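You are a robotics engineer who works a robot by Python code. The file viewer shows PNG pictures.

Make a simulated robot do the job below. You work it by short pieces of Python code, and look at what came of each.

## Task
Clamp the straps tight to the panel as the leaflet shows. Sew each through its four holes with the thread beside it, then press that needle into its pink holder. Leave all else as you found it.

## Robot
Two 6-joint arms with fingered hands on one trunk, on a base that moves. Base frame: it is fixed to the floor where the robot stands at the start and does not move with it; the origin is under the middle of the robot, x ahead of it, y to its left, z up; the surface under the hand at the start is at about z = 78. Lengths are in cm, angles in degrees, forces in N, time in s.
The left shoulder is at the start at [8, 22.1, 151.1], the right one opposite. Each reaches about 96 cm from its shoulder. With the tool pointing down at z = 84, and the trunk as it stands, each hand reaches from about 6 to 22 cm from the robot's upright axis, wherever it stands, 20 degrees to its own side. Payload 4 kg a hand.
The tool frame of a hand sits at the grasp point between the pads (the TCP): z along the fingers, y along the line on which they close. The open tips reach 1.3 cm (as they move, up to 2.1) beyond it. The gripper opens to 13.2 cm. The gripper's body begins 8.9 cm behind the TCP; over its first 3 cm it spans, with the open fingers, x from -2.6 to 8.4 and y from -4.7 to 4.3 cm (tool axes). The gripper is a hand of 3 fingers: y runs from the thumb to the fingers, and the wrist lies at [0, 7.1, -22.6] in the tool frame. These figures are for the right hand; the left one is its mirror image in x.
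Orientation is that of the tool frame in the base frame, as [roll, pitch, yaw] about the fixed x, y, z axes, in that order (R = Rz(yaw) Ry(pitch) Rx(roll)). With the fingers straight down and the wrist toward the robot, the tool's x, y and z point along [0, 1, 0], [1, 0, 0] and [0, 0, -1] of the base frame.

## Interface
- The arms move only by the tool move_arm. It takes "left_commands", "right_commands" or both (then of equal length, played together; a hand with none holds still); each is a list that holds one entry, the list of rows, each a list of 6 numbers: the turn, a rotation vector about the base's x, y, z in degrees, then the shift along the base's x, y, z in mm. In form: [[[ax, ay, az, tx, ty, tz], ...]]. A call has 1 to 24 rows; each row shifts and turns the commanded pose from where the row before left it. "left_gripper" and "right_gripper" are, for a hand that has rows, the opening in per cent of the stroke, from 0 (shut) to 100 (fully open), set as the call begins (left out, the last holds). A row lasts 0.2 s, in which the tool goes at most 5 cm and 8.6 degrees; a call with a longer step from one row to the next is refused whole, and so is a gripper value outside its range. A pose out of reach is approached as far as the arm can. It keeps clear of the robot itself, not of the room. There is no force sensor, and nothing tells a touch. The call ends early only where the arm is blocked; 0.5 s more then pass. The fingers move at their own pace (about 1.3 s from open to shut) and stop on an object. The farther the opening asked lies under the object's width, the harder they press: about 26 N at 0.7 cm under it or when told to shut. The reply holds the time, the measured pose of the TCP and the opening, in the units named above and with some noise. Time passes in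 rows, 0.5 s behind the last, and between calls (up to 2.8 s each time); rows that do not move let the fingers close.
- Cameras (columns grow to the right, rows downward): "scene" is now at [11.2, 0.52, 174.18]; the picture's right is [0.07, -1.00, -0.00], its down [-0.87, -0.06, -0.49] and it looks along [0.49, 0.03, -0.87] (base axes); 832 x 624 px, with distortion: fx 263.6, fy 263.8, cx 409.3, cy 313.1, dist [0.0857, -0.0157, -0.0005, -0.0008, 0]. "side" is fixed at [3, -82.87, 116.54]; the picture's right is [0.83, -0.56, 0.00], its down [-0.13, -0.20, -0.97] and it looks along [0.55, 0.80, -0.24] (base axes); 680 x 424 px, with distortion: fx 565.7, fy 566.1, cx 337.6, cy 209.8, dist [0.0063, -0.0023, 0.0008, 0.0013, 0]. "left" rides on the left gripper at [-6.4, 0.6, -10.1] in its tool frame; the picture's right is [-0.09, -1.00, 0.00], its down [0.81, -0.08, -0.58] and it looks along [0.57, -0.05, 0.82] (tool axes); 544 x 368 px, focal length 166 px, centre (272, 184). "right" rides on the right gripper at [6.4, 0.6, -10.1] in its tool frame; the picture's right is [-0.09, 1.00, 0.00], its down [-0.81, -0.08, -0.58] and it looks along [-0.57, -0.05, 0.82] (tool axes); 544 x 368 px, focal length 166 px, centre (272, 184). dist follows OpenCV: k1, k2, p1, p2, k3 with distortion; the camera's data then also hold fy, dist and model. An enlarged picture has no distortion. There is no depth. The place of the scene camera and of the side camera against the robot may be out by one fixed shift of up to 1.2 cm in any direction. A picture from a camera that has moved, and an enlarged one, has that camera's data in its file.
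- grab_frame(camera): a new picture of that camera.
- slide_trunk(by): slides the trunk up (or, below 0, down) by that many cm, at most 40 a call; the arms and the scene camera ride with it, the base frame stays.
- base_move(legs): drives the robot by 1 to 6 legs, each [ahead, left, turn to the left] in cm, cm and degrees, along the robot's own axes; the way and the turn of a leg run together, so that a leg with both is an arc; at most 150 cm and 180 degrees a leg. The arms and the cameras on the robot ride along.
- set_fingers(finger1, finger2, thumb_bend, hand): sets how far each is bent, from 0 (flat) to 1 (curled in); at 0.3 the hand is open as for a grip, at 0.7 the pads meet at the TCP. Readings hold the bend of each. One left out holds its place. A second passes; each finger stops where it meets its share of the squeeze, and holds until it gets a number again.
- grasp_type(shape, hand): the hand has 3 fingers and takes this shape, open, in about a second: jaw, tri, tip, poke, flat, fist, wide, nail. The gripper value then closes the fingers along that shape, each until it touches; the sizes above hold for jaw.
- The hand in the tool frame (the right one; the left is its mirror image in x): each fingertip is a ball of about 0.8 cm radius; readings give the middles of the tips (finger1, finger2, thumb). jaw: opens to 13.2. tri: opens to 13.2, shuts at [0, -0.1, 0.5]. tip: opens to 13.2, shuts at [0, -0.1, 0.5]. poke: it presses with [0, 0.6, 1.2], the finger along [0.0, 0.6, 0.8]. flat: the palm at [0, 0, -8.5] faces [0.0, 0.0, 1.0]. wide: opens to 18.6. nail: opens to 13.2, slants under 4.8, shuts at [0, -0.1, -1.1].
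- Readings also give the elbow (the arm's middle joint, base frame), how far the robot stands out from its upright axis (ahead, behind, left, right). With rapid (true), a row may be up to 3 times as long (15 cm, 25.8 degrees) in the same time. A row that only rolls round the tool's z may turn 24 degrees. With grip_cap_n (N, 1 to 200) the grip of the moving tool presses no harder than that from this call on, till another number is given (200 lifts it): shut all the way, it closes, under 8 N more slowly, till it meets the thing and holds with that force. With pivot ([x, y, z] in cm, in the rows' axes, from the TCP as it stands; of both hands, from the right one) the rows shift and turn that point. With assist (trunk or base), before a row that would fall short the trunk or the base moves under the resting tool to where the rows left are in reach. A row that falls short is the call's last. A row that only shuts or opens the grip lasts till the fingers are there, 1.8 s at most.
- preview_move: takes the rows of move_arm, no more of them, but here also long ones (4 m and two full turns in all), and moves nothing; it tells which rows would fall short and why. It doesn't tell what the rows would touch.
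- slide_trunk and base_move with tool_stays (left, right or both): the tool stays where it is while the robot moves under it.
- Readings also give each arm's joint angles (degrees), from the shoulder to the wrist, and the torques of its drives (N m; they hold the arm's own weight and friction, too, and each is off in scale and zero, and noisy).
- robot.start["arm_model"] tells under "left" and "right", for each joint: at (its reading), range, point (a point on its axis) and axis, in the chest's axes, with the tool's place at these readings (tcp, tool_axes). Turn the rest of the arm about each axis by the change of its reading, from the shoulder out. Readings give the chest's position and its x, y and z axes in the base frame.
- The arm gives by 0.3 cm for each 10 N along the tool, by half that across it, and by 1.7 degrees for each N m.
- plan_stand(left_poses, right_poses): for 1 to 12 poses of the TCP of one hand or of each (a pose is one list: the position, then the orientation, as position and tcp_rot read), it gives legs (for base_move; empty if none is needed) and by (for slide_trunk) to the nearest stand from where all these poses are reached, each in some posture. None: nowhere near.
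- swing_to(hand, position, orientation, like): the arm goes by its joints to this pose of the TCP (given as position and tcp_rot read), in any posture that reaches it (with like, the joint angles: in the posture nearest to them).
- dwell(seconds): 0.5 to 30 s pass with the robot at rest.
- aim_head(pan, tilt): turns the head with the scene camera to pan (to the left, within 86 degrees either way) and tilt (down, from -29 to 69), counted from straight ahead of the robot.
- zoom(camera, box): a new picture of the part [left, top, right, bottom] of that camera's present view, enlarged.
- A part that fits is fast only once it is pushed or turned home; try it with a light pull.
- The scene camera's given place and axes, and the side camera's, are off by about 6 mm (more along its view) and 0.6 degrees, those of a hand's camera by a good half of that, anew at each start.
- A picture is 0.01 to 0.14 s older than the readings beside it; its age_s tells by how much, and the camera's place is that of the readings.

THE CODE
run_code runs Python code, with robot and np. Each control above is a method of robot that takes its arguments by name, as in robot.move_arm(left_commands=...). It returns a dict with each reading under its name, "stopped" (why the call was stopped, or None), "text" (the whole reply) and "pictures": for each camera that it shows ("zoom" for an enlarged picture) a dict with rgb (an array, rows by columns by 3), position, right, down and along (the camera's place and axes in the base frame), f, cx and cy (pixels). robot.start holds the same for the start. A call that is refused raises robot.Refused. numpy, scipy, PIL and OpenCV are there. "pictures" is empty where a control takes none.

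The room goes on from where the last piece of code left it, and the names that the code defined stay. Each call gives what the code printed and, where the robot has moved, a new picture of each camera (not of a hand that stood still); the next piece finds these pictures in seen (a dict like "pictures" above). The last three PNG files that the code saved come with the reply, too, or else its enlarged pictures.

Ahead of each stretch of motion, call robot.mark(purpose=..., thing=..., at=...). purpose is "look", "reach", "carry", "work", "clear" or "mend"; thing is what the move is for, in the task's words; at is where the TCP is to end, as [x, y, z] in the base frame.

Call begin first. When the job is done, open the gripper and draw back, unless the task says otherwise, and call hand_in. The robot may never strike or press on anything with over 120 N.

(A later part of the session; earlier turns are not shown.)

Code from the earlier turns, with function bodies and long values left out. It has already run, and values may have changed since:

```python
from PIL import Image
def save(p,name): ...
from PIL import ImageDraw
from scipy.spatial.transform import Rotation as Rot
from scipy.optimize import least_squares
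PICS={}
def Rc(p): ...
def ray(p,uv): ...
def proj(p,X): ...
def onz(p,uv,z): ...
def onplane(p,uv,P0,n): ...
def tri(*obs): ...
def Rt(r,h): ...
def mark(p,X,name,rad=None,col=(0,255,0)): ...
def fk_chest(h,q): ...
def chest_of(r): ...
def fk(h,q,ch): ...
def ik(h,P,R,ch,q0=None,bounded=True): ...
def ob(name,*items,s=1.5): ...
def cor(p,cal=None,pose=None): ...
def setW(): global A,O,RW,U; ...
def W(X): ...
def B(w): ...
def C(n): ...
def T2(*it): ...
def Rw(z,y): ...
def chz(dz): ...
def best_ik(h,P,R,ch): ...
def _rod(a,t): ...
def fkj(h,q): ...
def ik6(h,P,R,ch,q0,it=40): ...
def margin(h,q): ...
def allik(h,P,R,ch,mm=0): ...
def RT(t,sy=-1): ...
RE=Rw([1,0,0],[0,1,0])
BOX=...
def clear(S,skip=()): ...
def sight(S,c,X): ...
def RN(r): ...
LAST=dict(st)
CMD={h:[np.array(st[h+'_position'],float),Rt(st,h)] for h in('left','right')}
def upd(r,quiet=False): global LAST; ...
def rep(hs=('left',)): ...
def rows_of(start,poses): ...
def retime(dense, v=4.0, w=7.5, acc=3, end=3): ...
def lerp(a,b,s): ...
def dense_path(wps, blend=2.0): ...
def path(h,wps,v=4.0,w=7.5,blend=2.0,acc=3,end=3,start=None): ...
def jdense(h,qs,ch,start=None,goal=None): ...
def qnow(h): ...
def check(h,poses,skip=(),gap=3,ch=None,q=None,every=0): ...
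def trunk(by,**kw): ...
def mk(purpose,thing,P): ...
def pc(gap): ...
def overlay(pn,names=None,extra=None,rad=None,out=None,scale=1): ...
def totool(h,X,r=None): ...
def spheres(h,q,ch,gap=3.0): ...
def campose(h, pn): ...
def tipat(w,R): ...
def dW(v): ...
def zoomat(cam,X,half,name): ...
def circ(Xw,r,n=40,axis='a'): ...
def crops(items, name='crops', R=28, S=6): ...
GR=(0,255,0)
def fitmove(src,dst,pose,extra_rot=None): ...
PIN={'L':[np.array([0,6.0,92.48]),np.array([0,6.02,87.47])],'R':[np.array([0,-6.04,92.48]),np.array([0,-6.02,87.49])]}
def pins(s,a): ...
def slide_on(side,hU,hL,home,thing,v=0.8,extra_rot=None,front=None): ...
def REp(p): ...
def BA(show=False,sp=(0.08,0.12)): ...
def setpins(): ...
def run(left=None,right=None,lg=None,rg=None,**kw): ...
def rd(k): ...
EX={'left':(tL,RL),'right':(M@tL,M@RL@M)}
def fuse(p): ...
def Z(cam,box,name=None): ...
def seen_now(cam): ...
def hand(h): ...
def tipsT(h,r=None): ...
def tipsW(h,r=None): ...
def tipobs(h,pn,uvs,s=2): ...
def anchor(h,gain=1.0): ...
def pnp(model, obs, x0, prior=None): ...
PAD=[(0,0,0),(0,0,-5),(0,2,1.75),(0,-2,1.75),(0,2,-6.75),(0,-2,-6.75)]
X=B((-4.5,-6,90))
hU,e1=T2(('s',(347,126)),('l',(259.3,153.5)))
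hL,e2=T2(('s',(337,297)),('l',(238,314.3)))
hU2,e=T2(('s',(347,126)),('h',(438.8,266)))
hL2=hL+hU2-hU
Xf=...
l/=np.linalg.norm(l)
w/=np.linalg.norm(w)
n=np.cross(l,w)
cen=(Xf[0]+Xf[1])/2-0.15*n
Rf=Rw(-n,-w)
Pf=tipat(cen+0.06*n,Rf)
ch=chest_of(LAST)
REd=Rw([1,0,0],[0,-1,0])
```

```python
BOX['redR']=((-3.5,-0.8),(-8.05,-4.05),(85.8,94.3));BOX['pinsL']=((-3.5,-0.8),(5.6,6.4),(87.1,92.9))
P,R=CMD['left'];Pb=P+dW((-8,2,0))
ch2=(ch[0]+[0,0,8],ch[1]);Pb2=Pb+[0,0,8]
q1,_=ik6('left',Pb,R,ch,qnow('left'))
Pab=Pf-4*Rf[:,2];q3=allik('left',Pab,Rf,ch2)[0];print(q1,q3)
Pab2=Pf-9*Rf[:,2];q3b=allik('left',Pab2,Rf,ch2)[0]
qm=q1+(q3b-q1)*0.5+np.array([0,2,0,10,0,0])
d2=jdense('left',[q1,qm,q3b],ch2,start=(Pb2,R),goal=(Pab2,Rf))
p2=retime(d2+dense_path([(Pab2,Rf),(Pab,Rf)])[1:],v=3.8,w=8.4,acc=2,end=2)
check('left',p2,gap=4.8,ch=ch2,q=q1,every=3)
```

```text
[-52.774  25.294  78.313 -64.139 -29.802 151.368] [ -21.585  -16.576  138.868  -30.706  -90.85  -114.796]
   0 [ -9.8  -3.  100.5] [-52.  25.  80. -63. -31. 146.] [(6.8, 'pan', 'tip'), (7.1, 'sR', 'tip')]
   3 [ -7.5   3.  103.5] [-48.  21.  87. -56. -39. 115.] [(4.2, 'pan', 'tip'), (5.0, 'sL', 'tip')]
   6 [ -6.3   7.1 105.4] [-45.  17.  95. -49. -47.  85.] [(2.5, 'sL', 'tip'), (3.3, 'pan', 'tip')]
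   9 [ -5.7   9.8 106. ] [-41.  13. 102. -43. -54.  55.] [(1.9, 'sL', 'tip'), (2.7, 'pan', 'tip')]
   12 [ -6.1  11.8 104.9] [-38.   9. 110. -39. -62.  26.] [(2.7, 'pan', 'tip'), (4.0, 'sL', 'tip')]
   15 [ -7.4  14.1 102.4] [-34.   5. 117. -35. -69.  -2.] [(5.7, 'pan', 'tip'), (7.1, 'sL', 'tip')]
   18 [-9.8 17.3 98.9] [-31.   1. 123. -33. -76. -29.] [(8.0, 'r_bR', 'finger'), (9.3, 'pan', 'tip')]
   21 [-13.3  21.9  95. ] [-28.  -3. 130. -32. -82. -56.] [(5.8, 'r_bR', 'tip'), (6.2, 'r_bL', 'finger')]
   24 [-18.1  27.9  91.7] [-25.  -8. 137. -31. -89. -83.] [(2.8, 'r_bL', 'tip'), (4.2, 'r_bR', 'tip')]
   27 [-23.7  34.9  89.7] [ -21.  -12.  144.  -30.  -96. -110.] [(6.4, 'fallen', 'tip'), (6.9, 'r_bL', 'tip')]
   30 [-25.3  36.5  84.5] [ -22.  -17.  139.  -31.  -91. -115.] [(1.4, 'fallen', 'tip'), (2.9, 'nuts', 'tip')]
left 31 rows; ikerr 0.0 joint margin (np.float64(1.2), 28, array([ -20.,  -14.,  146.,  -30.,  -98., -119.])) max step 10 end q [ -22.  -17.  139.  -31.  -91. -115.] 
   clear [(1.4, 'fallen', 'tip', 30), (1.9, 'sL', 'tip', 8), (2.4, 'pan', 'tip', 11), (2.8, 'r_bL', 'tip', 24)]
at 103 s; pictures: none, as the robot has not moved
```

```python
def repos(d,pts,blend=6):
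    # keep the orientations of d, take positions from a rounded polyline, by equal fractions
    I=np.eye(3);D=np.array([x[0] for x in dense_path([(np.array(p_),I) for p_ in pts],blend)]);s=np.r_[0,np.cumsum(np.linalg.norm(np.diff(D,axis=0),axis=1))];s/=s[-1]
    return [(np.array([np.interp(t,s,D[:,k]) for k in range(3)]),R_) for t,(_,R_) in zip(np.linspace(0,1,len(d)),d)]
Pab2=Pf-7.5*Rf[:,2];q3b=allik('left',Pab2,Rf,ch2)[0]
d2=jdense('left',[q1,(q1+q3b)/2+[0,0,0,10,0,0],q3b],ch2,start=(Pb2,R),goal=(Pab2,Rf))
d2=repos(d2,[Pb2,B((-12,15,101)),B((-20,29,95)),Pab2],8)
p2=retime(d2+dense_path([(Pab2,Rf),(Pab,Rf)])[1:],v=3.8,w=8.4,acc=2,end=2)
check('left',p2,gap=4.8,ch=ch2,q=q1,every=4)
mk('clear','right red pad',Pb)
run(left=[(P,R)],lg=pc(4.9))
run(left=path('left',[(P+dW((-4,0,0)),R),(Pb,R)],v=3,acc=2,end=2));trunk(8);rep()
zoomat('side',B((-1,0,92)),9,'s')
```

```text
0 [-10.4  -3.2 100. ] [-53.  24.  79. -64. -31. 148.] [(7.4, 'pan', 'tip'), (7.6, 'redR', 'tip')]
   4 [-11.1   4.2 100.4] [-52.  16.  89. -60. -43. 112.] [(7.5, 'pan', 'tip'), (7.9, 'sL', 'tip')]
   8 [-11.9  11.4 100.5] [-48.   5. 104. -51. -53.  72.] [(8.1, 'pan', 'tip'), (8.4, 'sL', 'tip')]
   12 [-14.   18.   99.5] [-42.  -8. 120. -43. -61.  31.] [(5.4, 'r_bR', 'finger'), (9.5, 'r_bL', 'finger')]
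   16 [-16.9  23.6  97.3] [-34. -17. 134. -35. -69. -10.] [(5.8, 'r_bL', 'finger'), (5.8, 'r_bR', 'tip')]
   20 [-20.   28.8  94.6] [-26. -20. 143. -30. -78. -51.] [(5.8, 'r_bL', 'tip'), (7.1, 'r_bR', 'tip')]
   24 [-23.1  33.5  91.2] [-21. -18. 146. -29. -89. -89.] [(6.5, 'r_bL', 'tip'), (8.0, 'fallen', 'tip')]
   28 [-25.6  37.   86.3] [ -21.  -16.  142.  -30.  -94. -117.] [(3.2, 'fallen', 'tip'), (4.7, 'nuts', 'tip')]
left 30 rows; ikerr 0.0 joint margin (np.float64(0.9), 24, array([-21., -18., 146., -29., -89., -89.])) max step 10 end q [ -22.  -17.  139.  -31.  -91. -115.] 
   clear [(1.4, 'fallen', 'tip', 29), (2.9, 'nuts', 'tip', 29), (2.9, 'rack', 'tip', 29), (5.0, 'r_bR', 'finger', 13)]
left t 107.2 W [-10.213  -4.11   99.96 ] meas-cmd [0.141 0.013 0.043] [-0.2  0.1  0. ] gap 4.88 q [-53.  25.  79. -64. -30. 151.]
at 107 s; pictures: scene, right, left, side, s.png
```

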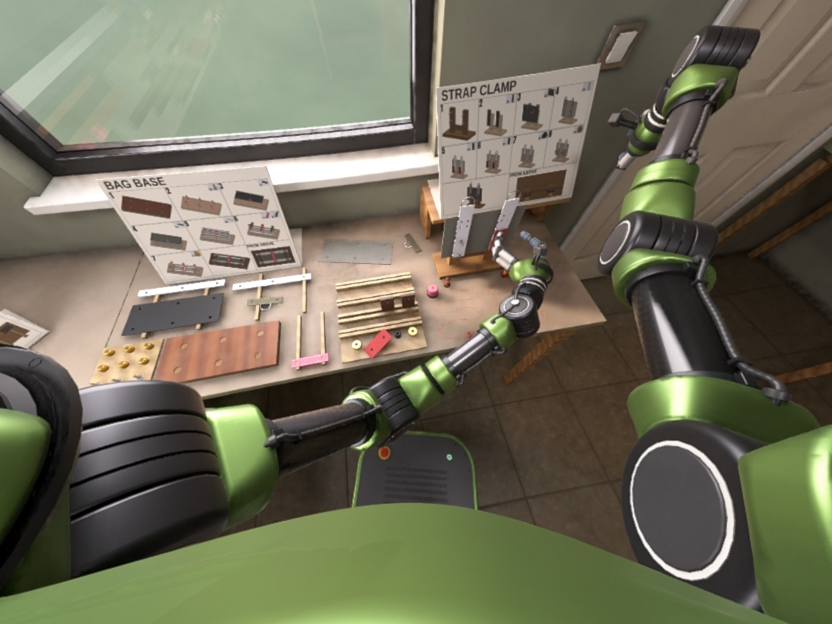

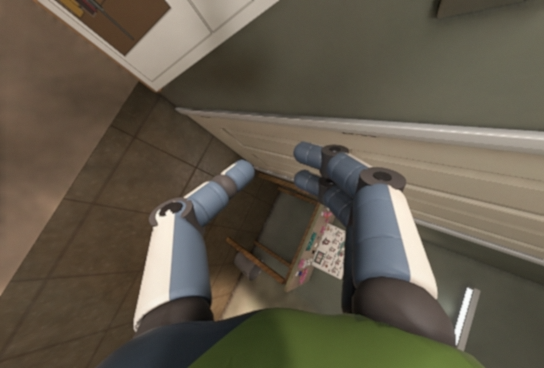

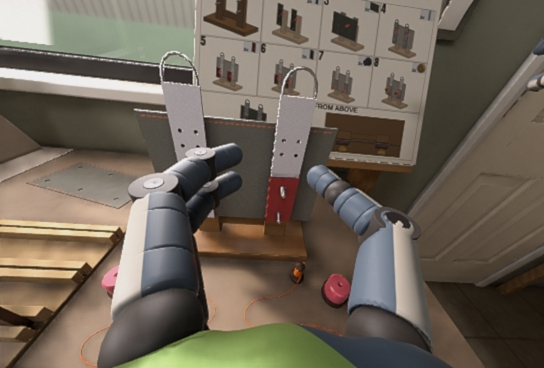

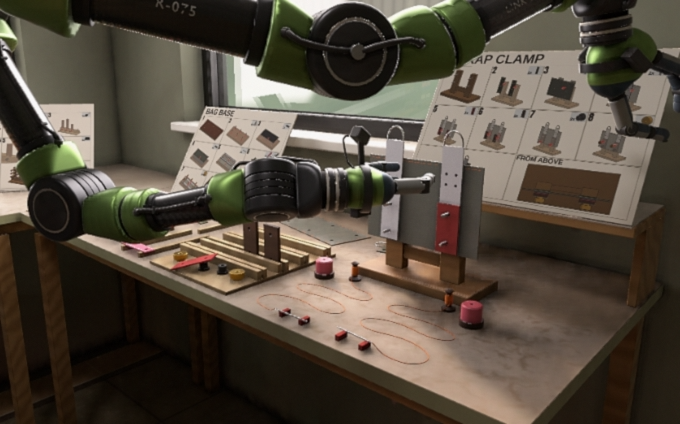

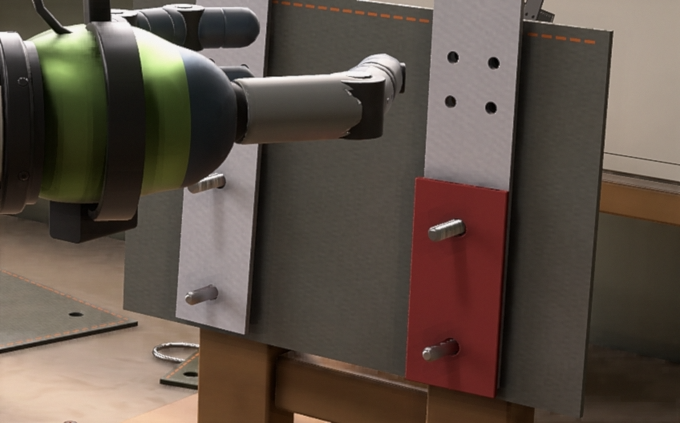

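```python
ch=chest_of(LAST);q1=qnow('left');Pb2,R=CMD['left']
Pab2=Pf-6.3*Rf[:,2];q3b=allik('left',Pab2,Rf,ch)[0];Pab=Pf-3*Rf[:,2]
d2=jdense('left',[q1,(q1+q3b)/2+[0,0,0,10,0,0],q3b],ch,start=(Pb2,R),goal=(Pab2,Rf))
d2=repos(d2,[Pb2,B((-11.5,14,100.5)),B((-19,27,93)),Pab2],8)
p2=retime(d2+dense_path([(Pab2,Rf),(Pab,Rf)])[1:],v=3.8,w=8.4,acc=2,end=2)
check('left',p2,gap=4.8)
mk('mend','fallen red pad',Pf)
run(left=p2,lg=pc(4.8));rep()
zoomat('left',B(cen),5.5,'l');zoomat('side',B(cen+[0,0,1.5]),6,'s')
overlay('l',['nutL','capR'],np.array([B(x) for x in Xf]),out='l',scale=2);overlay('s',None,tipsW('left'),0.8,out='s')
```

```text
left 30 rows; ikerr 0.0 joint margin (np.float64(3.3), 25, array([-21., -18., 144., -29., -88., -96.])) max step 10 end q [ -22.  -17.  138.  -31.  -89. -114.] 
   clear [(0.4, 'fallen', 'tip', 29), (2.0, 'nuts', 'tip', 29), (2.0, 'rack', 'tip', 29), (3.6, 'r_bR', 'finger', 13)]
left t 114.3 W [-25.154  36.286  83.68 ] meas-cmd [-0.038  0.002  0.089] [0.  0.1 0. ] gap 4.84 q [ -22.  -17.  138.  -31.  -90. -113.]
at 114 s; pictures: scene, left, side, l.png, s.png
```

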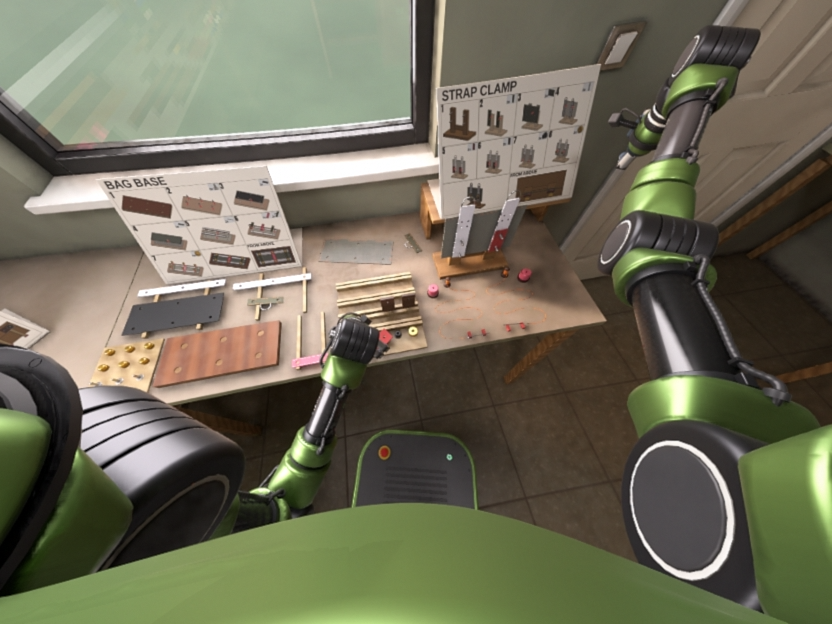

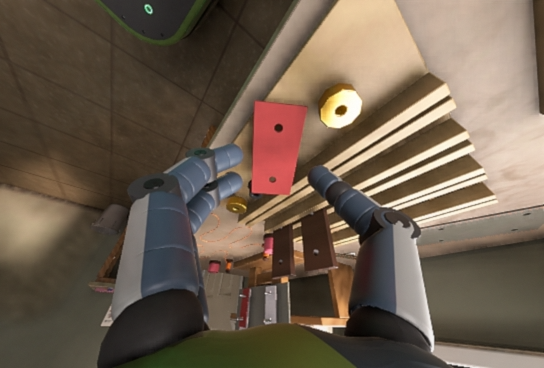

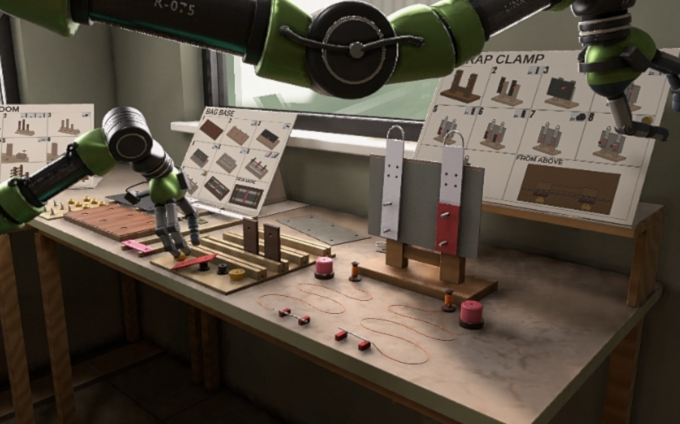

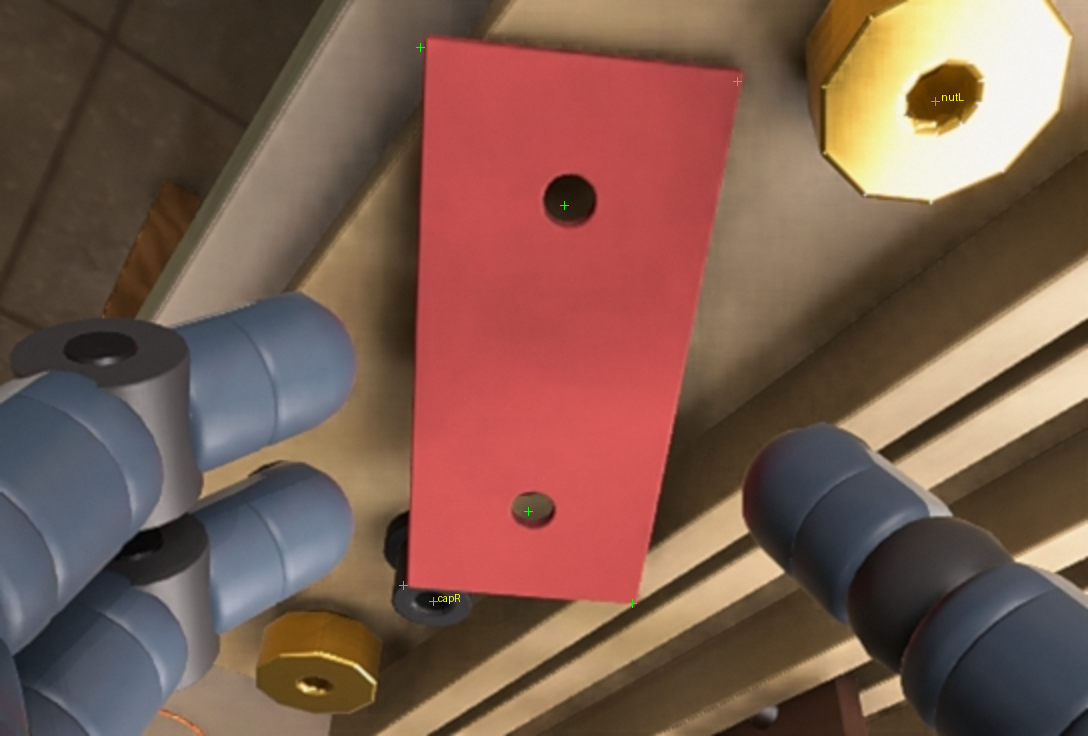

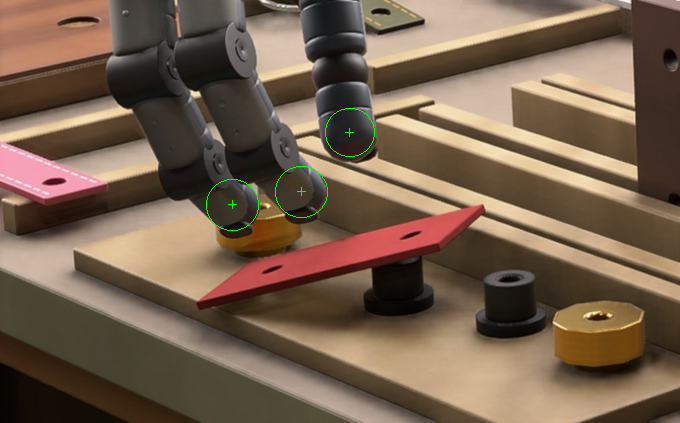

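```python
def toolcam(pn):
    p=dict(PICS[pn]);t,Re=EX[p['cam']];p['position']=t;p['right'],p['down'],p['along']=Re.T;return cor(p,pose=np.zeros(6))
def pnpT(pn,model,uvs,x0):
    p=toolcam(pn);model=np.array(model,float)
    f=lambda x:(proj(p,x[:3]+model@Rot.from_rotvec(np.radians(x[3:])).as_matrix().T)-np.array(uvs)).ravel()
    s=least_squares(f,np.array(x0,float));print('tool pose',s.x,'res',np.abs(s.fun).max().round(2));return s.x
PT=[(-2.5,0,0),(2.5,0,0),(-4.25,2,0),(-4.25,-2,0),(4.25,2,0),(4.25,-2,0)]
xa=pnpT('l0',PT,[(259.3,153.5),(238,314.3),(168,69),(367,85),(164,353),(301,360)],[2,0,.3,0,0,0])
xb=pnpT('l',PT,[(284.5,100),(266,254.5),(213,19),(371,35.5),(204,292.5),(319,301)],[0,0,3.3,0,0,0])
P,R=hand('left');print('W-based',(B(cen+0.15*n)-P)@R)
```

```text
tool pose [ 1.893  0.052  0.531 -1.307 -0.814  0.002] res 0.56
tool pose [-0.011  0.007  3.405 -0.134  0.997 -0.084] res 1.21
W-based [0.088 0.074 3.445]
at 114 s; pictures: none, as the robot has not moved
```

```python
P,R=CMD['left'];R2=R@Rot.from_rotvec([0,np.radians(1),0]).as_matrix();Pf2=P+R@np.array([0,0.02,2.92])
run(left=path('left',[(Pf2,R2)],v=1.2,acc=2,end=2));rep()
Z('left',[215,100,345,225],'l0')
run(left=[tuple(CMD['left'])],lg=0,grip_cap_n=3);rep();print(LAST['left_fingertips'])
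Z('left',[215,100,345,225],'l1_')
run(left=path('left',[(Pf2-1.2*R2[:,2],R2)],v=0.8,acc=1,end=1));rep();print(LAST['left_fingertips'])
Z('left',[215,100,345,225],'l')
```

```text
left t 115.5 W [-24.657  35.628  81.01 ] meas-cmd [0.017 0.078 0.211] [0.5 0.3 0. ] gap 4.84 q [ -23.  -18.  134.  -31.  -85. -110.]
left t 117.2 W [-24.482  35.585  80.78 ] meas-cmd [ 0.192  0.035 -0.019] [0.2 0.3 0.2] gap 3.75 q [ -23.  -18.  134.  -32.  -85. -110.]
[[-1.25, 2.57, 0.53], [1.28, 2.57, 0.49], [-0.07, -2.82, 0.38]]
left t 118.4 W [-24.871  35.805  81.81 ] meas-cmd [ 0.003 -0.06  -0.13 ] [0.2 0.3 0.2] gap 3.4 q [ -23.  -18.  135.  -31.  -86. -111.]
[[-1.22, 2.36, 0.44], [1.14, 2.37, 0.48], [-0.01, -2.41, 0.27]]
at 118 s; pictures: scene, left, side, l0.png, l1_.png, l.png
```

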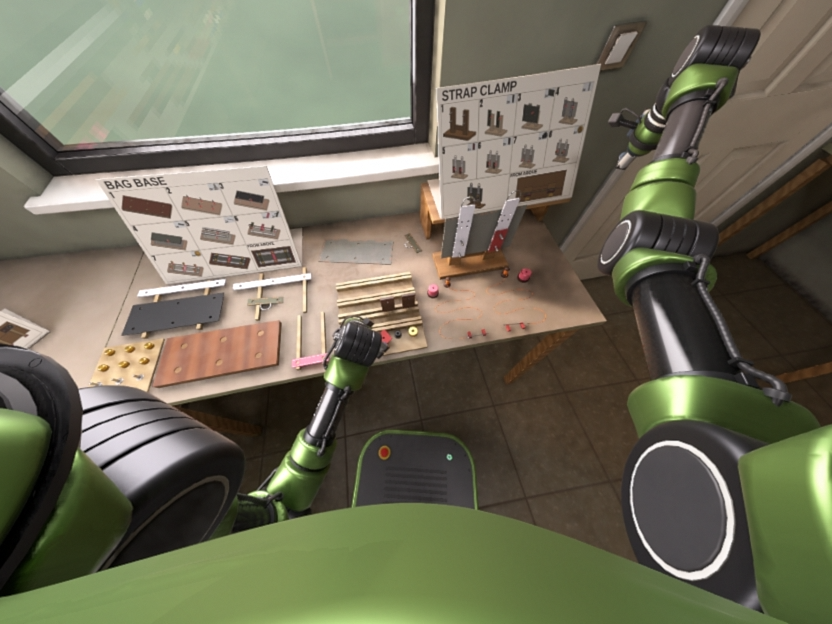

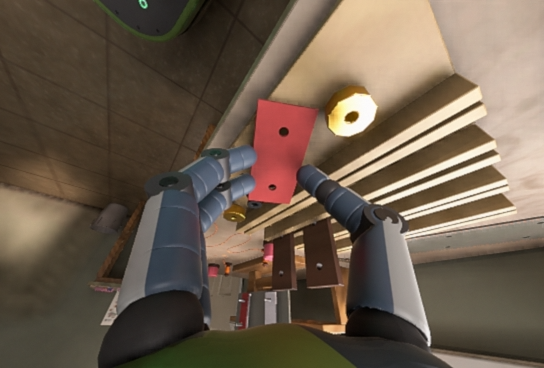

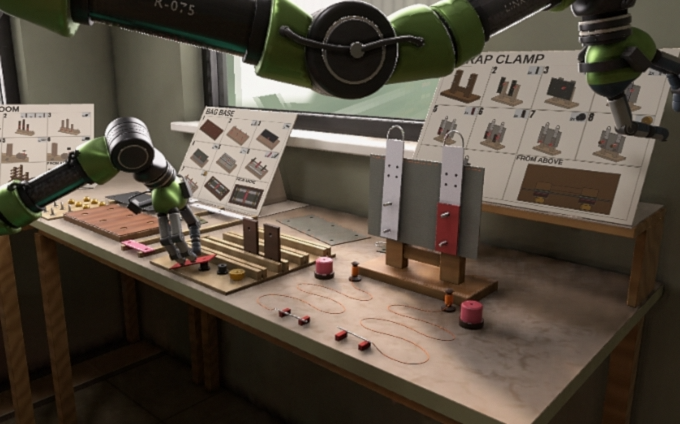

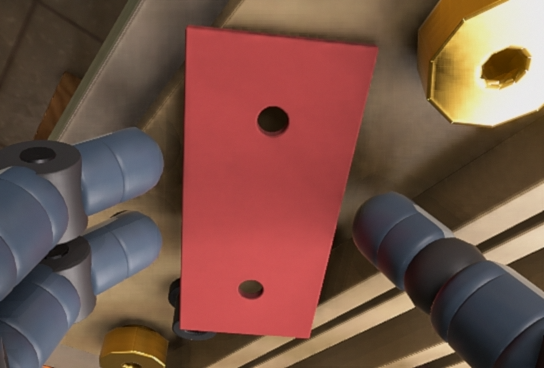

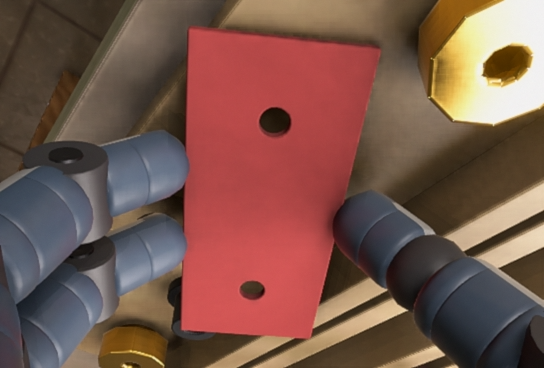

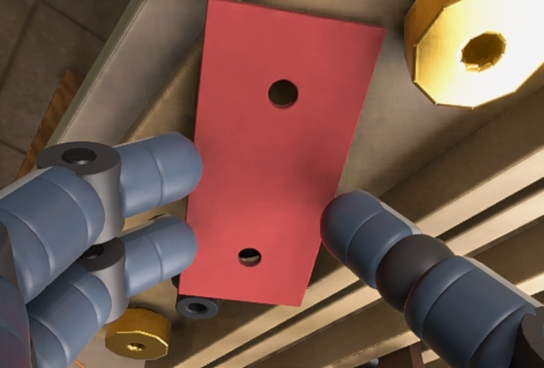

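```python
x0_=pnpT('l0',PT,[(273,121),(251,289),(187,27),(378,45),(180,329),(310,338)],[0,0,.5,0,0,0])
x1_=pnpT('l1_',PT,[(275,122),(252,290),(189,28),(381,46),(182,330),(312,338)],[0,0,.5,0,0,0])
Z('left',[215,80,345,225],'l');zoomat('side',B(cen+[0,0,1.0]),6,'s')
print(LAST['left_fingertips'],LAST['t'])
```

```text
tool pose [-0.01  -0.025  0.547 -0.397  0.649 -0.064] res 2.03
tool pose [-0.012 -0.074  0.499 -0.797  0.267 -0.092] res 1.87
[[-1.22, 2.36, 0.44], [1.14, 2.37, 0.48], [-0.01, -2.41, 0.27]] 118.4
at 119 s; pictures: l.png, s.png
```

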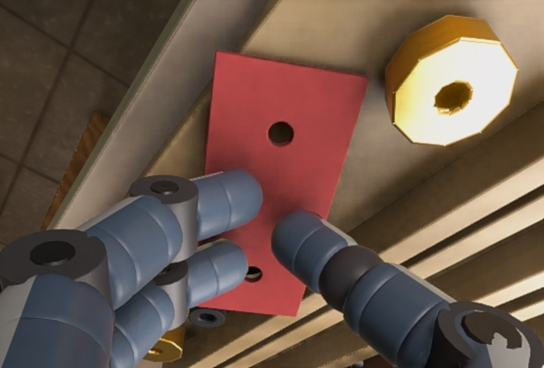

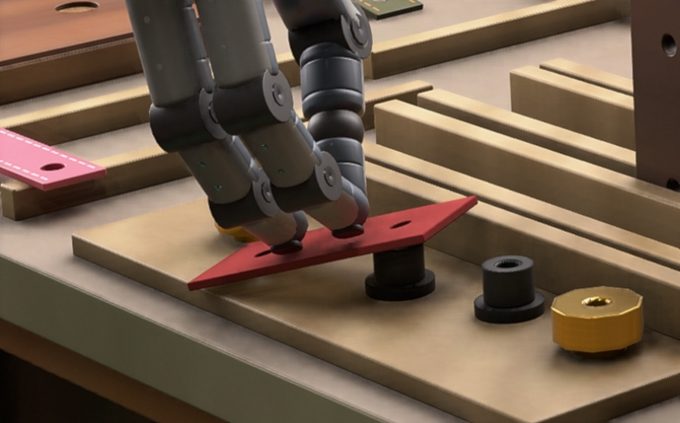

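```python
pA=dict(PICS['l0']);
# intrinsics of the earlier box
PICS['tmpA']=Z('left',[215,120,345,230]);
sets=[('tmpA',[(259.3,153.5),(238,314.3),(168,69),(367,85),(164,353),(301,360)]),('l0',[(273,121),(251,289),(187,27),(378,45),(180,329),(310,338)]),('l1_',[(275,122),(252,290),(189,28),(381,46),(182,330),(312,338)])]
cams=[toolcam(s_[0]) for s_ in sets]
def f(x):
    w_,L_=x[:2];m=np.array([(-2.5,0,0),(2.5,0,0),(-L_,w_,0),(-L_,-w_,0),(L_,w_,0),(L_,-w_,0)]);o=[]
    for i,(s_,c) in enumerate(zip(sets,cams)):
        y=x[2+6*i:8+6*i];o.append((proj(c,y[:3]+m@Rot.from_rotvec(np.radians(y[3:])).as_matrix().T)-np.array(s_[1])).ravel())
    return np.concatenate(o)
s=least_squares(f,np.r_[2,4.25,[2,0,.5,0,0,0],[0,0,.5,0,0,0]*2]);print(s.x[:2],s.x[2:].reshape(-1,6),s.fun.round(1))
def big(pn,box,S=4,name=None):
    im=Image.fromarray(np.asarray(PICS[pn]['rgb']).astype(np.uint8)).crop(box);im=im.resize((im.width*S,im.height*S),Image.BICUBIC);d=ImageDraw.Draw(im)
    for x in range(box[0],box[2]):
        if x%20==0: d.line([(x-box[0]+.5)*S,0,(x-box[0]+.5)*S,8],fill=(255,255,0));d.text(((x-box[0]+.5)*S-8,9),str(x),fill=(255,255,0))
    for y in range(box[1],box[3]):
        if y%20==0: d.line([0,(y-box[1]+.5)*S,8,(y-box[1]+.5)*S],fill=(255,255,0));d.text((10,(y-box[1]+.5)*S-5),str(y),fill=(255,255,0))
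    im.save((name or pn+'_big')+'.png')
big('l1_',(130,10,420,350),3)
```

```text
[1.988 4.288] [[ 1.9    0.053  0.522 -1.214 -1.395 -0.052]
 [ 0.011 -0.025  0.555 -0.248  0.036 -0.122]
 [ 0.009 -0.074  0.507 -0.631 -0.336 -0.155]] [-0.4  1.   0.5 -0.4  0.2 -0.7 -0.1  0.   0.1  0.4 -0.2 -0.2 -0.2 -0.9  0.3 -0.  -0.3 -0.3  0.2  1.   0.4  0.4 -0.3 -0.2  0.1 -0.7  1.  -0.2 -0.5
 -0.2  0.1  0.8 -0.   0.3 -0.6  0. ]
at 119 s; pictures: l1__big.png
```

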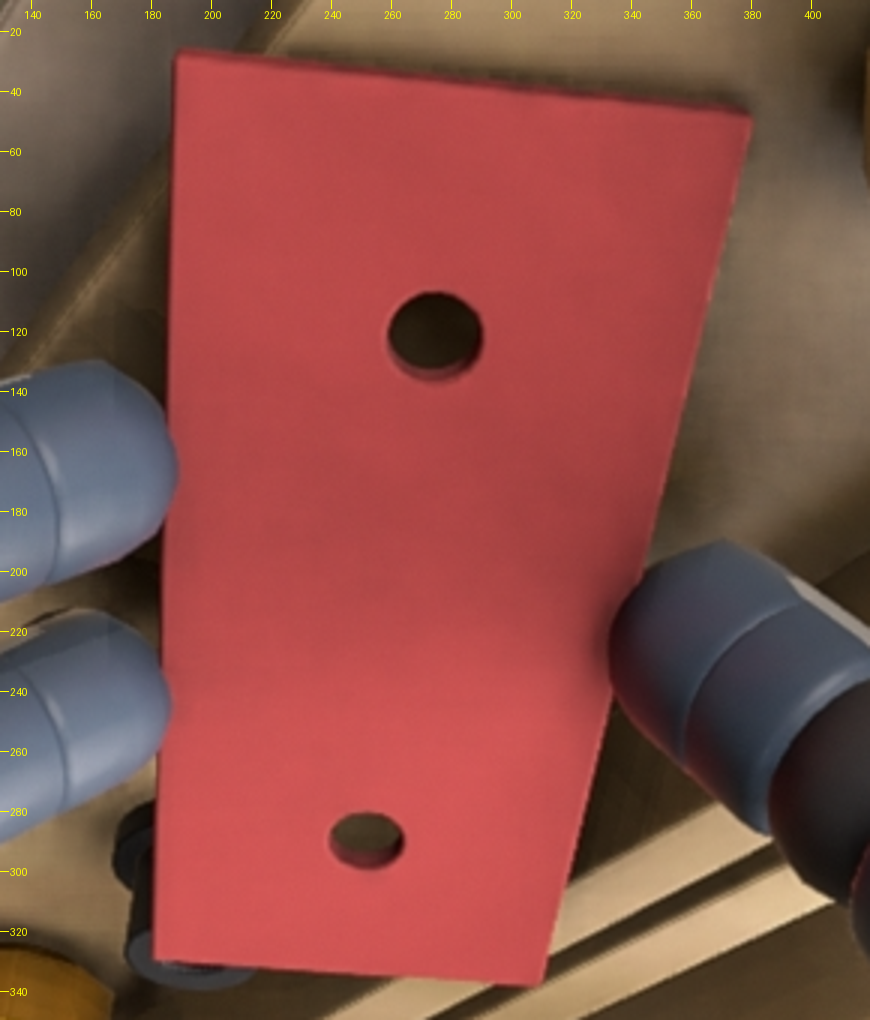

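```python
PT=[(-2.5,0,0),(2.5,0,0),(-4.29,1.99,0),(-4.29,-1.99,0),(4.29,1.99,0),(4.29,-1.99,0)]
xb=pnpT('l',[PT[i] for i in(0,1,2,3,5)],[(281,133),(253,273),(216,52),(367,75),(296,316.5)],[0,0,1.7,0,0,0])
P,R=hand('left');Rp_=R@Rot.from_rotvec(np.radians(xb[3:])).as_matrix();Pp=P+R@xb[:3]
print(W(Pp),RW.T@Rp_)
overlay('s',None,Pp+np.array(PT)@Rp_.T,out='s')
# rail front top edge from side+scene
print('rail',W(onz(C('fall_h'),(400,226),80.7)),W(onz(C('fall_h'),(155,281),80.7)),W(onz(C('fall_h'),(155,300),78.6)),T2(('s7',(585,281)),('h3',(766,179))),T2(('s7',(394,403)),('h3',(807,403))))
for dx in(0,-0.5,-0.9):
    Pt=Pp+Rp_@np.array([dx,0,-0.22])
    print(dx,W(Pt+np.array([[-1.2,3.05,.5],[1.2,3.05,.5],[0,-3.1,.42],[0,-4.0,-1.7]])@Rp_.T))
```

```text
tool pose [-0.241 -0.098  1.64  -3.804 -0.171  3.346] res 0.88
[-24.67   35.693  80.211] [[ 0.47  -0.876  0.103]
 [-0.829 -0.479 -0.289]
 [ 0.303  0.05  -0.952]]
rail [-19.953  34.998  80.7  ] [-20.649  45.791  80.7  ] [-20.444  46.504  78.6  ] (array([-20.501,  21.528,  80.517]), array([0.027, 0.027])) (array([-27.745,  21.468,  78.764]), array([0.019, 0.019]))
0 [[-27.879  35.146  79.734]
 [-26.75   33.156  80.461]
 [-21.932  37.119  79.866]
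 [-21.363  38.163  81.839]]
-0.5 [[-28.114  35.56   79.583]
 [-26.985  33.571  80.309]
 [-22.167  37.534  79.715]
 [-21.598  38.577  81.687]]
-0.9 [[-28.302  35.892  79.462]
 [-27.173  33.902  80.188]
 [-22.356  37.865  79.593]
 [-21.786  38.909  81.566]]
at 119 s; pictures: s.png
```

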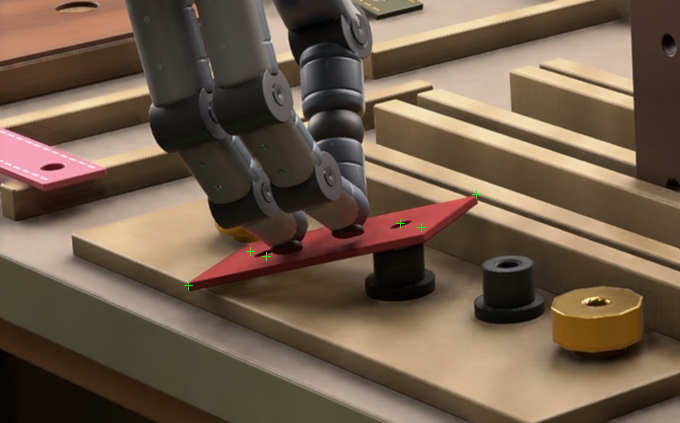

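```python
PAD=[(0,0,0),(0,0,-5),(0,1.99,1.79),(0,-1.99,1.79),(0,1.99,-6.79),(0,-1.99,-6.79)]
Xf=pnp(PAD,[('l',1,(281,133)),('l',0,(253,273)),('l',5,(216,52)),('l',4,(367,75)),('l',2,(296,316.5)),('s',5,(188,284)),('s',3,(424,236)),('s',2,(476,196)),('s',0,(400,223))],[-23.3,33.4,81.1,36,66,-49])
l=Xf[0]-Xf[1];l/=np.linalg.norm(l);w=Xf[2]-Xf[3];w/=np.linalg.norm(w);n=np.cross(l,w);fc=(Xf[0]+Xf[1])/2;print(l,w,n,fc)
Rf=Rw(-n,-w);Pf=B(fc+0.1*l+0.22*n)
print('hand-frame',(B(fc)-P)@R,(Rot.from_matrix(R.T@Rf).as_rotvec(degrees=True)))
anchor('left');P,R=CMD['left']
mk('mend','fallen red pad',Pf)
run(left=[(P,R)],lg=pc(4.75))
run(left=path('left',[(Pf-1.2*Rf[:,2],Rf),(Pf,Rf)],v=0.8,acc=1,end=2,blend=0.3));rep()
Z('left',[215,100,345,225],'l0');zoomat('side',B(cen+[0,0,1.0]),6,'s')
```

```text
pnp [-23.492  33.617  80.909  38.725  66.841 -51.281] res 2.02
[ 0.478 -0.835  0.273] [ 0.868  0.497 -0.   ] [-0.135  0.237  0.962] [-24.688  35.704  80.227]
hand-frame [-0.254 -0.089  1.619] [-0.702 -1.861  3.132]
left t 121.3 W [-24.633  35.808  80.63 ] meas-cmd [0.036 0.136 0.164] [-0.4 -0.3 -0.1] gap 4.66 q [ -22.  -18.  133.  -30.  -84. -114.]
at 121 s; pictures: scene, left, side, l0.png, s.png
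```

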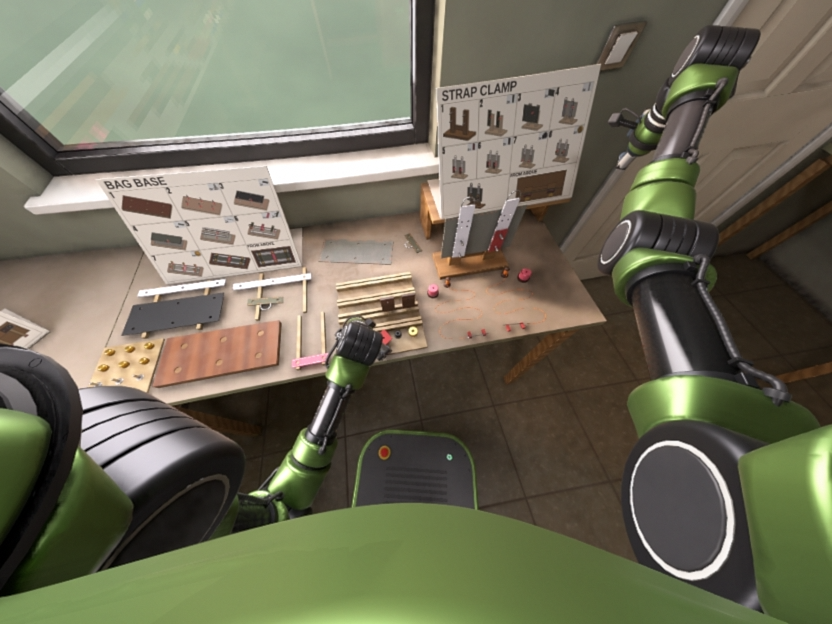

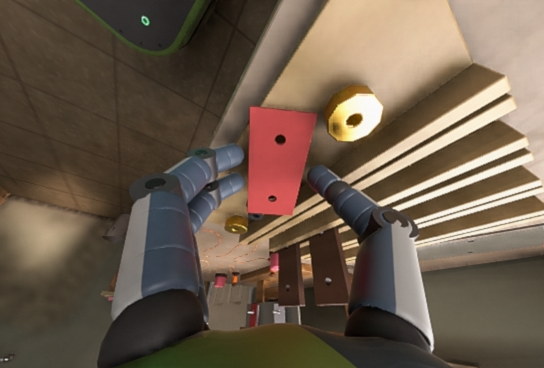

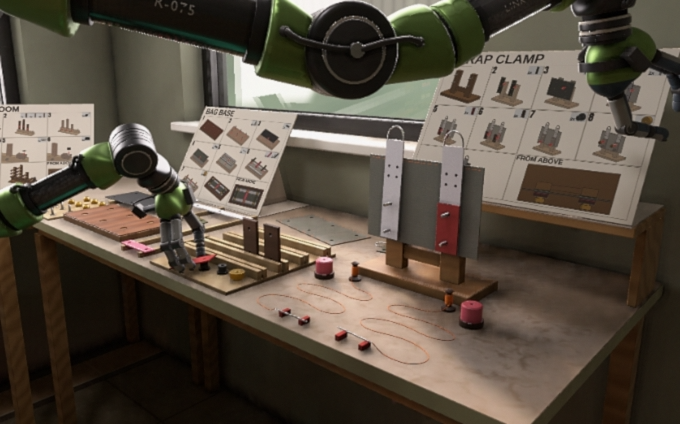

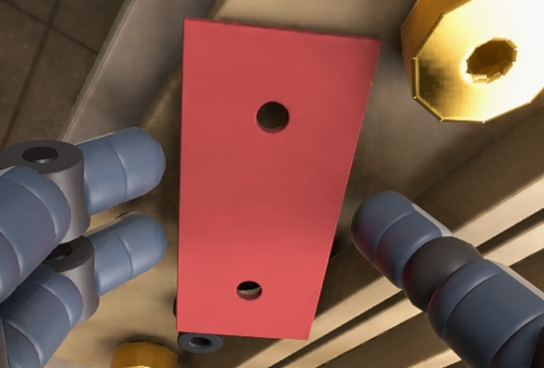

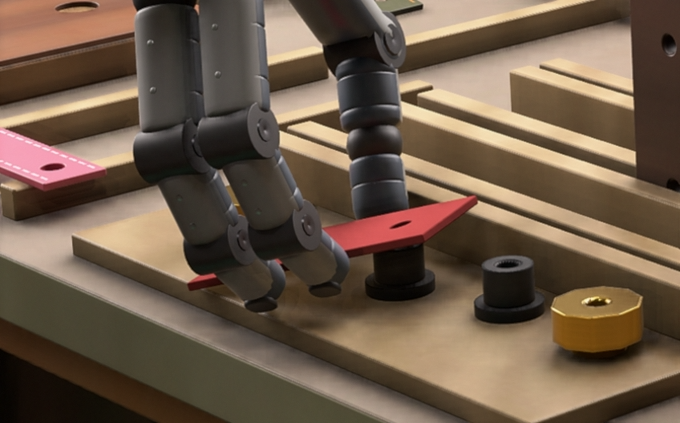

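```python
xb=pnpT('l0',PT,[(272.5,117),(249,290.5),(184,20),(381,40),(177,330),(308,339)],[0,0,.3,0,0,0])
overlay('s',None,tipsW('left'),0.8,out='s',scale=2);overlay('l0',None,tipsW('left'),0.8,out='l',scale=2);print(W(tipsW('left')))
```

```text
tool pose [-0.151  0.034  0.324 -0.629 -0.162  0.241] res 1.02
[[-27.871  35.044  79.846]
 [-26.71   33.067  80.557]
 [-21.823  37.215  80.332]]
at 121 s; pictures: s.png, l.png
```

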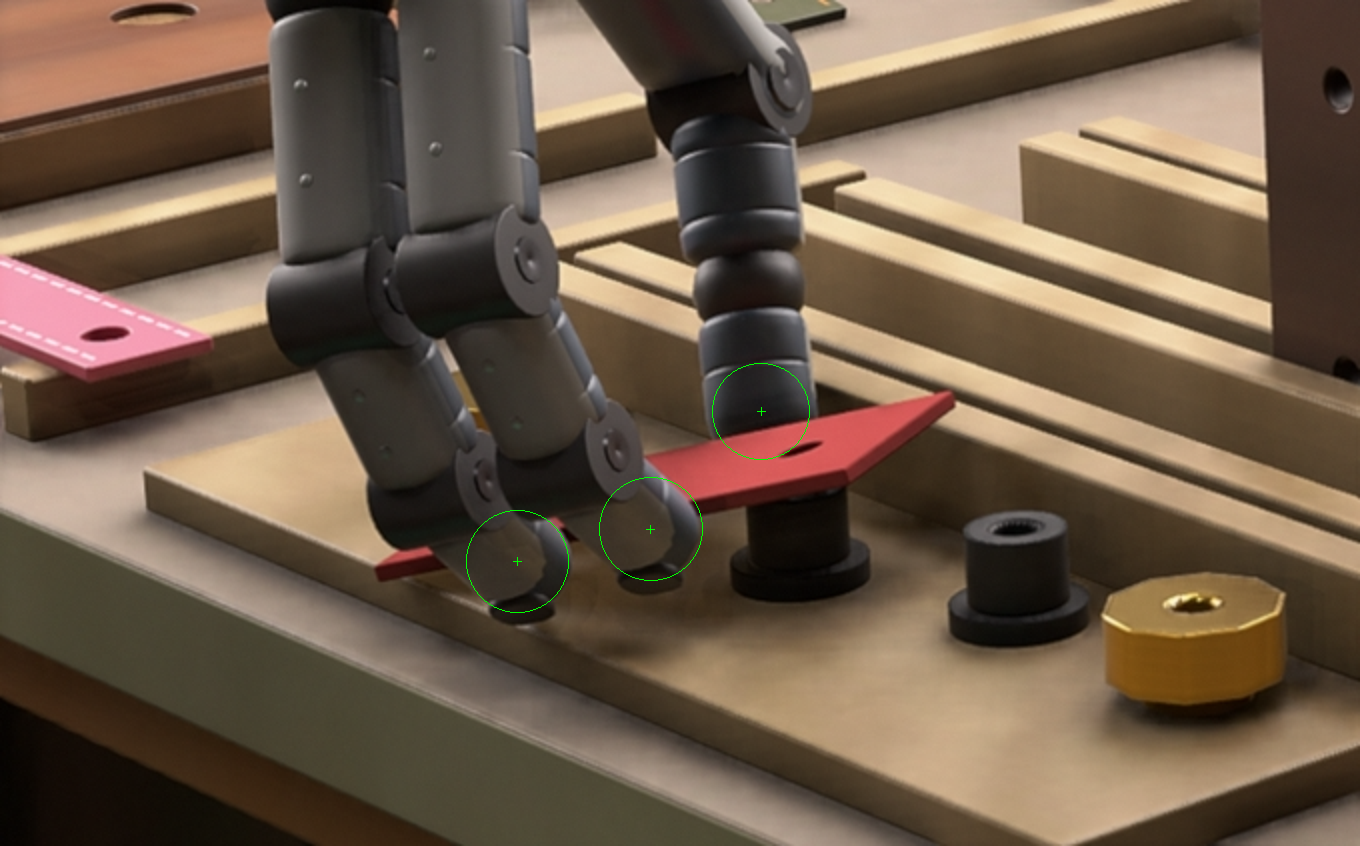

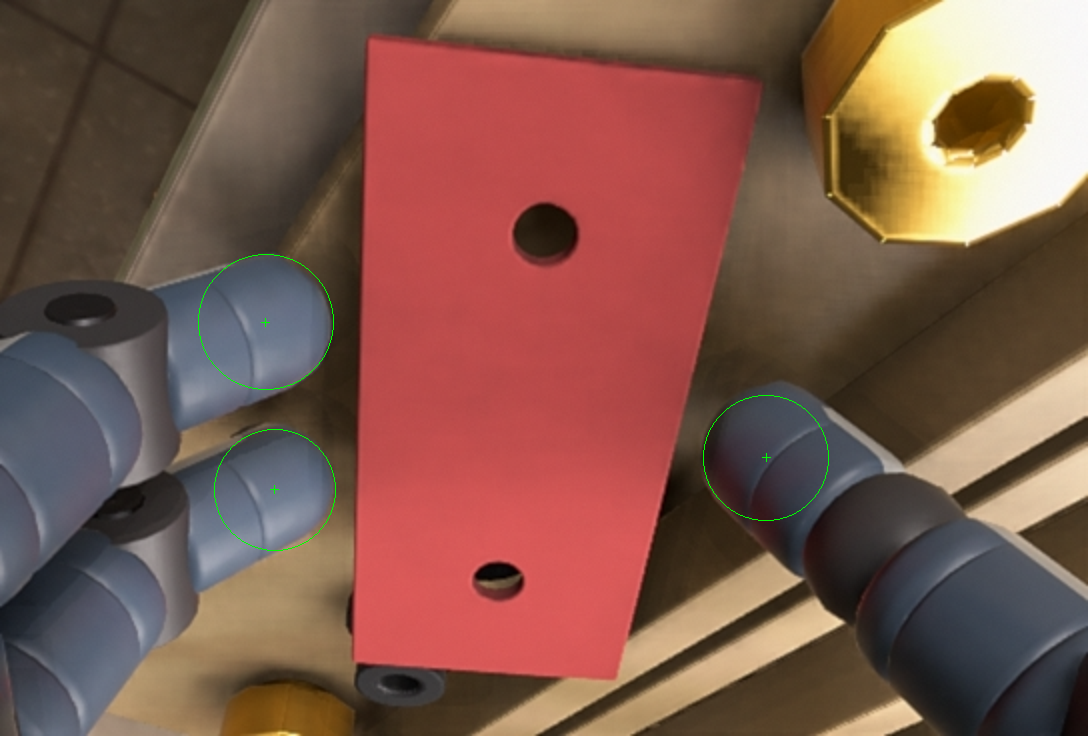

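```python
P,R=CMD['left'];R2=R@Rot.from_rotvec([np.radians(-2),0,0]).as_matrix();Pf2=P+R@np.array([0,0,0.09])
run(left=[(Pf2,R2)]);
run(left=[tuple(CMD['left'])],lg=0,grip_cap_n=3);rep();print(LAST['left_fingertips'])
Z('left',[215,100,345,225],'l1_')
run(left=path('left',[(Pf2-1.0*R2[:,2],R2)],v=0.5,acc=2,end=1));rep();print(LAST['left_fingertips'])
Z('left',[215,100,345,225],'l')
```

```text
left t 122.7 W [-24.679  35.665  80.62 ] meas-cmd [-0.021  0.014  0.241] [-0.1  0.1 -0.1] gap 3.9 q [ -21.  -17.  133.  -27.  -85. -116.]
[[-1.18, 3.14, 0.59], [1.24, 2.74, 0.6], [-0.05, -2.75, 0.44]]
left t 123.8 W [-24.609  35.905  81.37 ] meas-cmd [ 0.153 -0.     0.029] [-0.2 -0.2 -0.2] gap 3.79 q [ -20.  -17.  134.  -27.  -86. -116.]
[[-1.2, 2.67, 0.49], [1.21, 2.72, 0.54], [-0.01, -2.66, 0.42]]
at 124 s; pictures: scene, left, side, l1_.png, l.png
```

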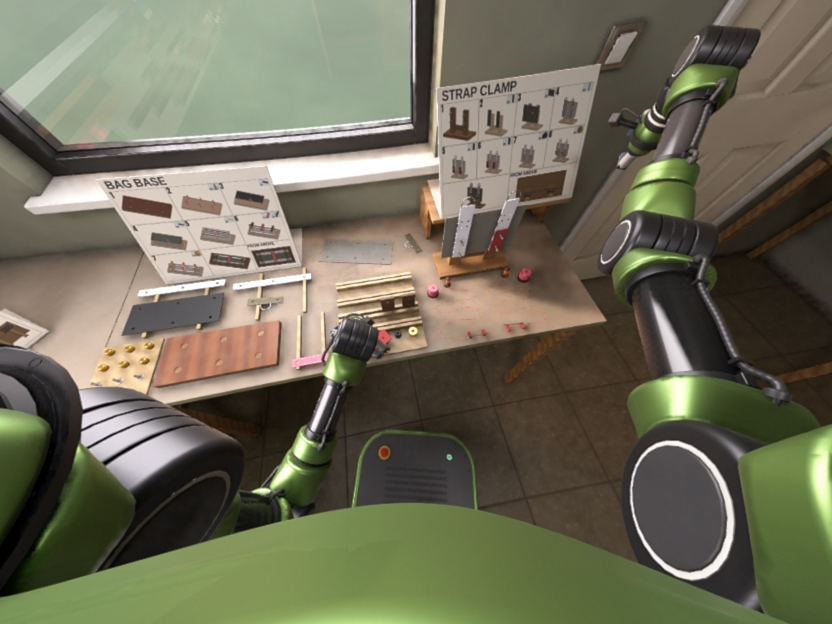

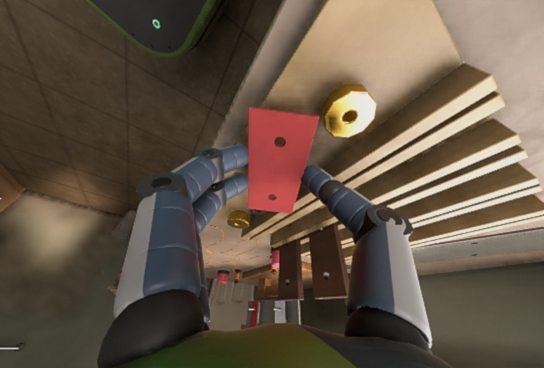

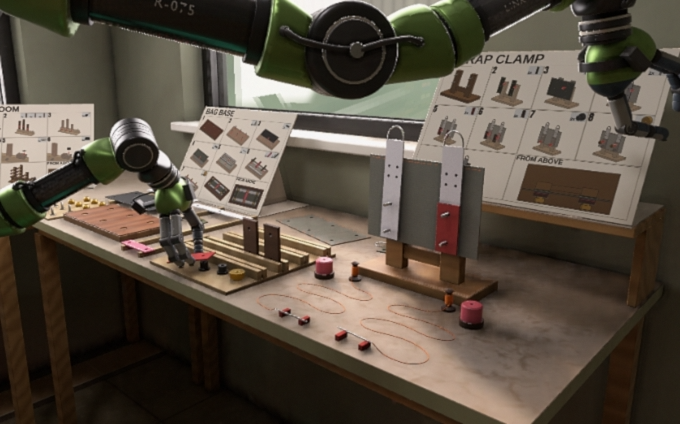

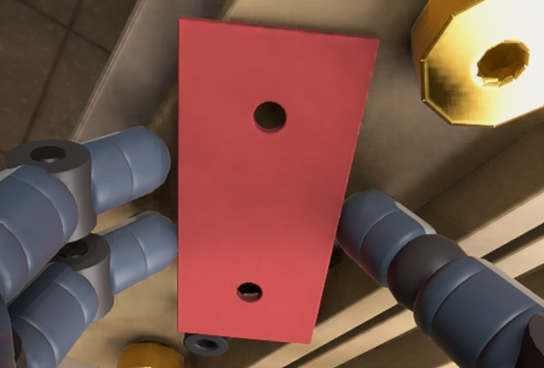

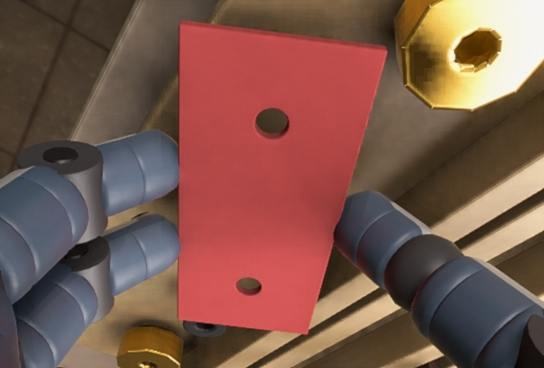

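```python
xb=pnpT('l',PT,[(272,123),(248,286),(180,24),(387,49),(179,320),(308,333)],[0,0,.3,0,0,0])
Rr=Rot.from_rotvec(np.radians(xb[3:])).as_matrix();print(xb[:3]+np.array([[-1.2,2,0],[1.2,2,0],[0,-2,0]])@Rr.T)
Z('left',[215,100,345,225],'l2_');zoomat('side',B(cen+[0,0,1.5]),6,'s')
```

```text
tool pose [-0.167  0.05   0.204  2.363 -5.915  0.205] res 1.02
[[-1.372  2.046  0.162]
 [ 1.015  2.05   0.409]
 [-0.156 -1.948  0.122]]
at 124 s; pictures: l2_.png, s.png
```

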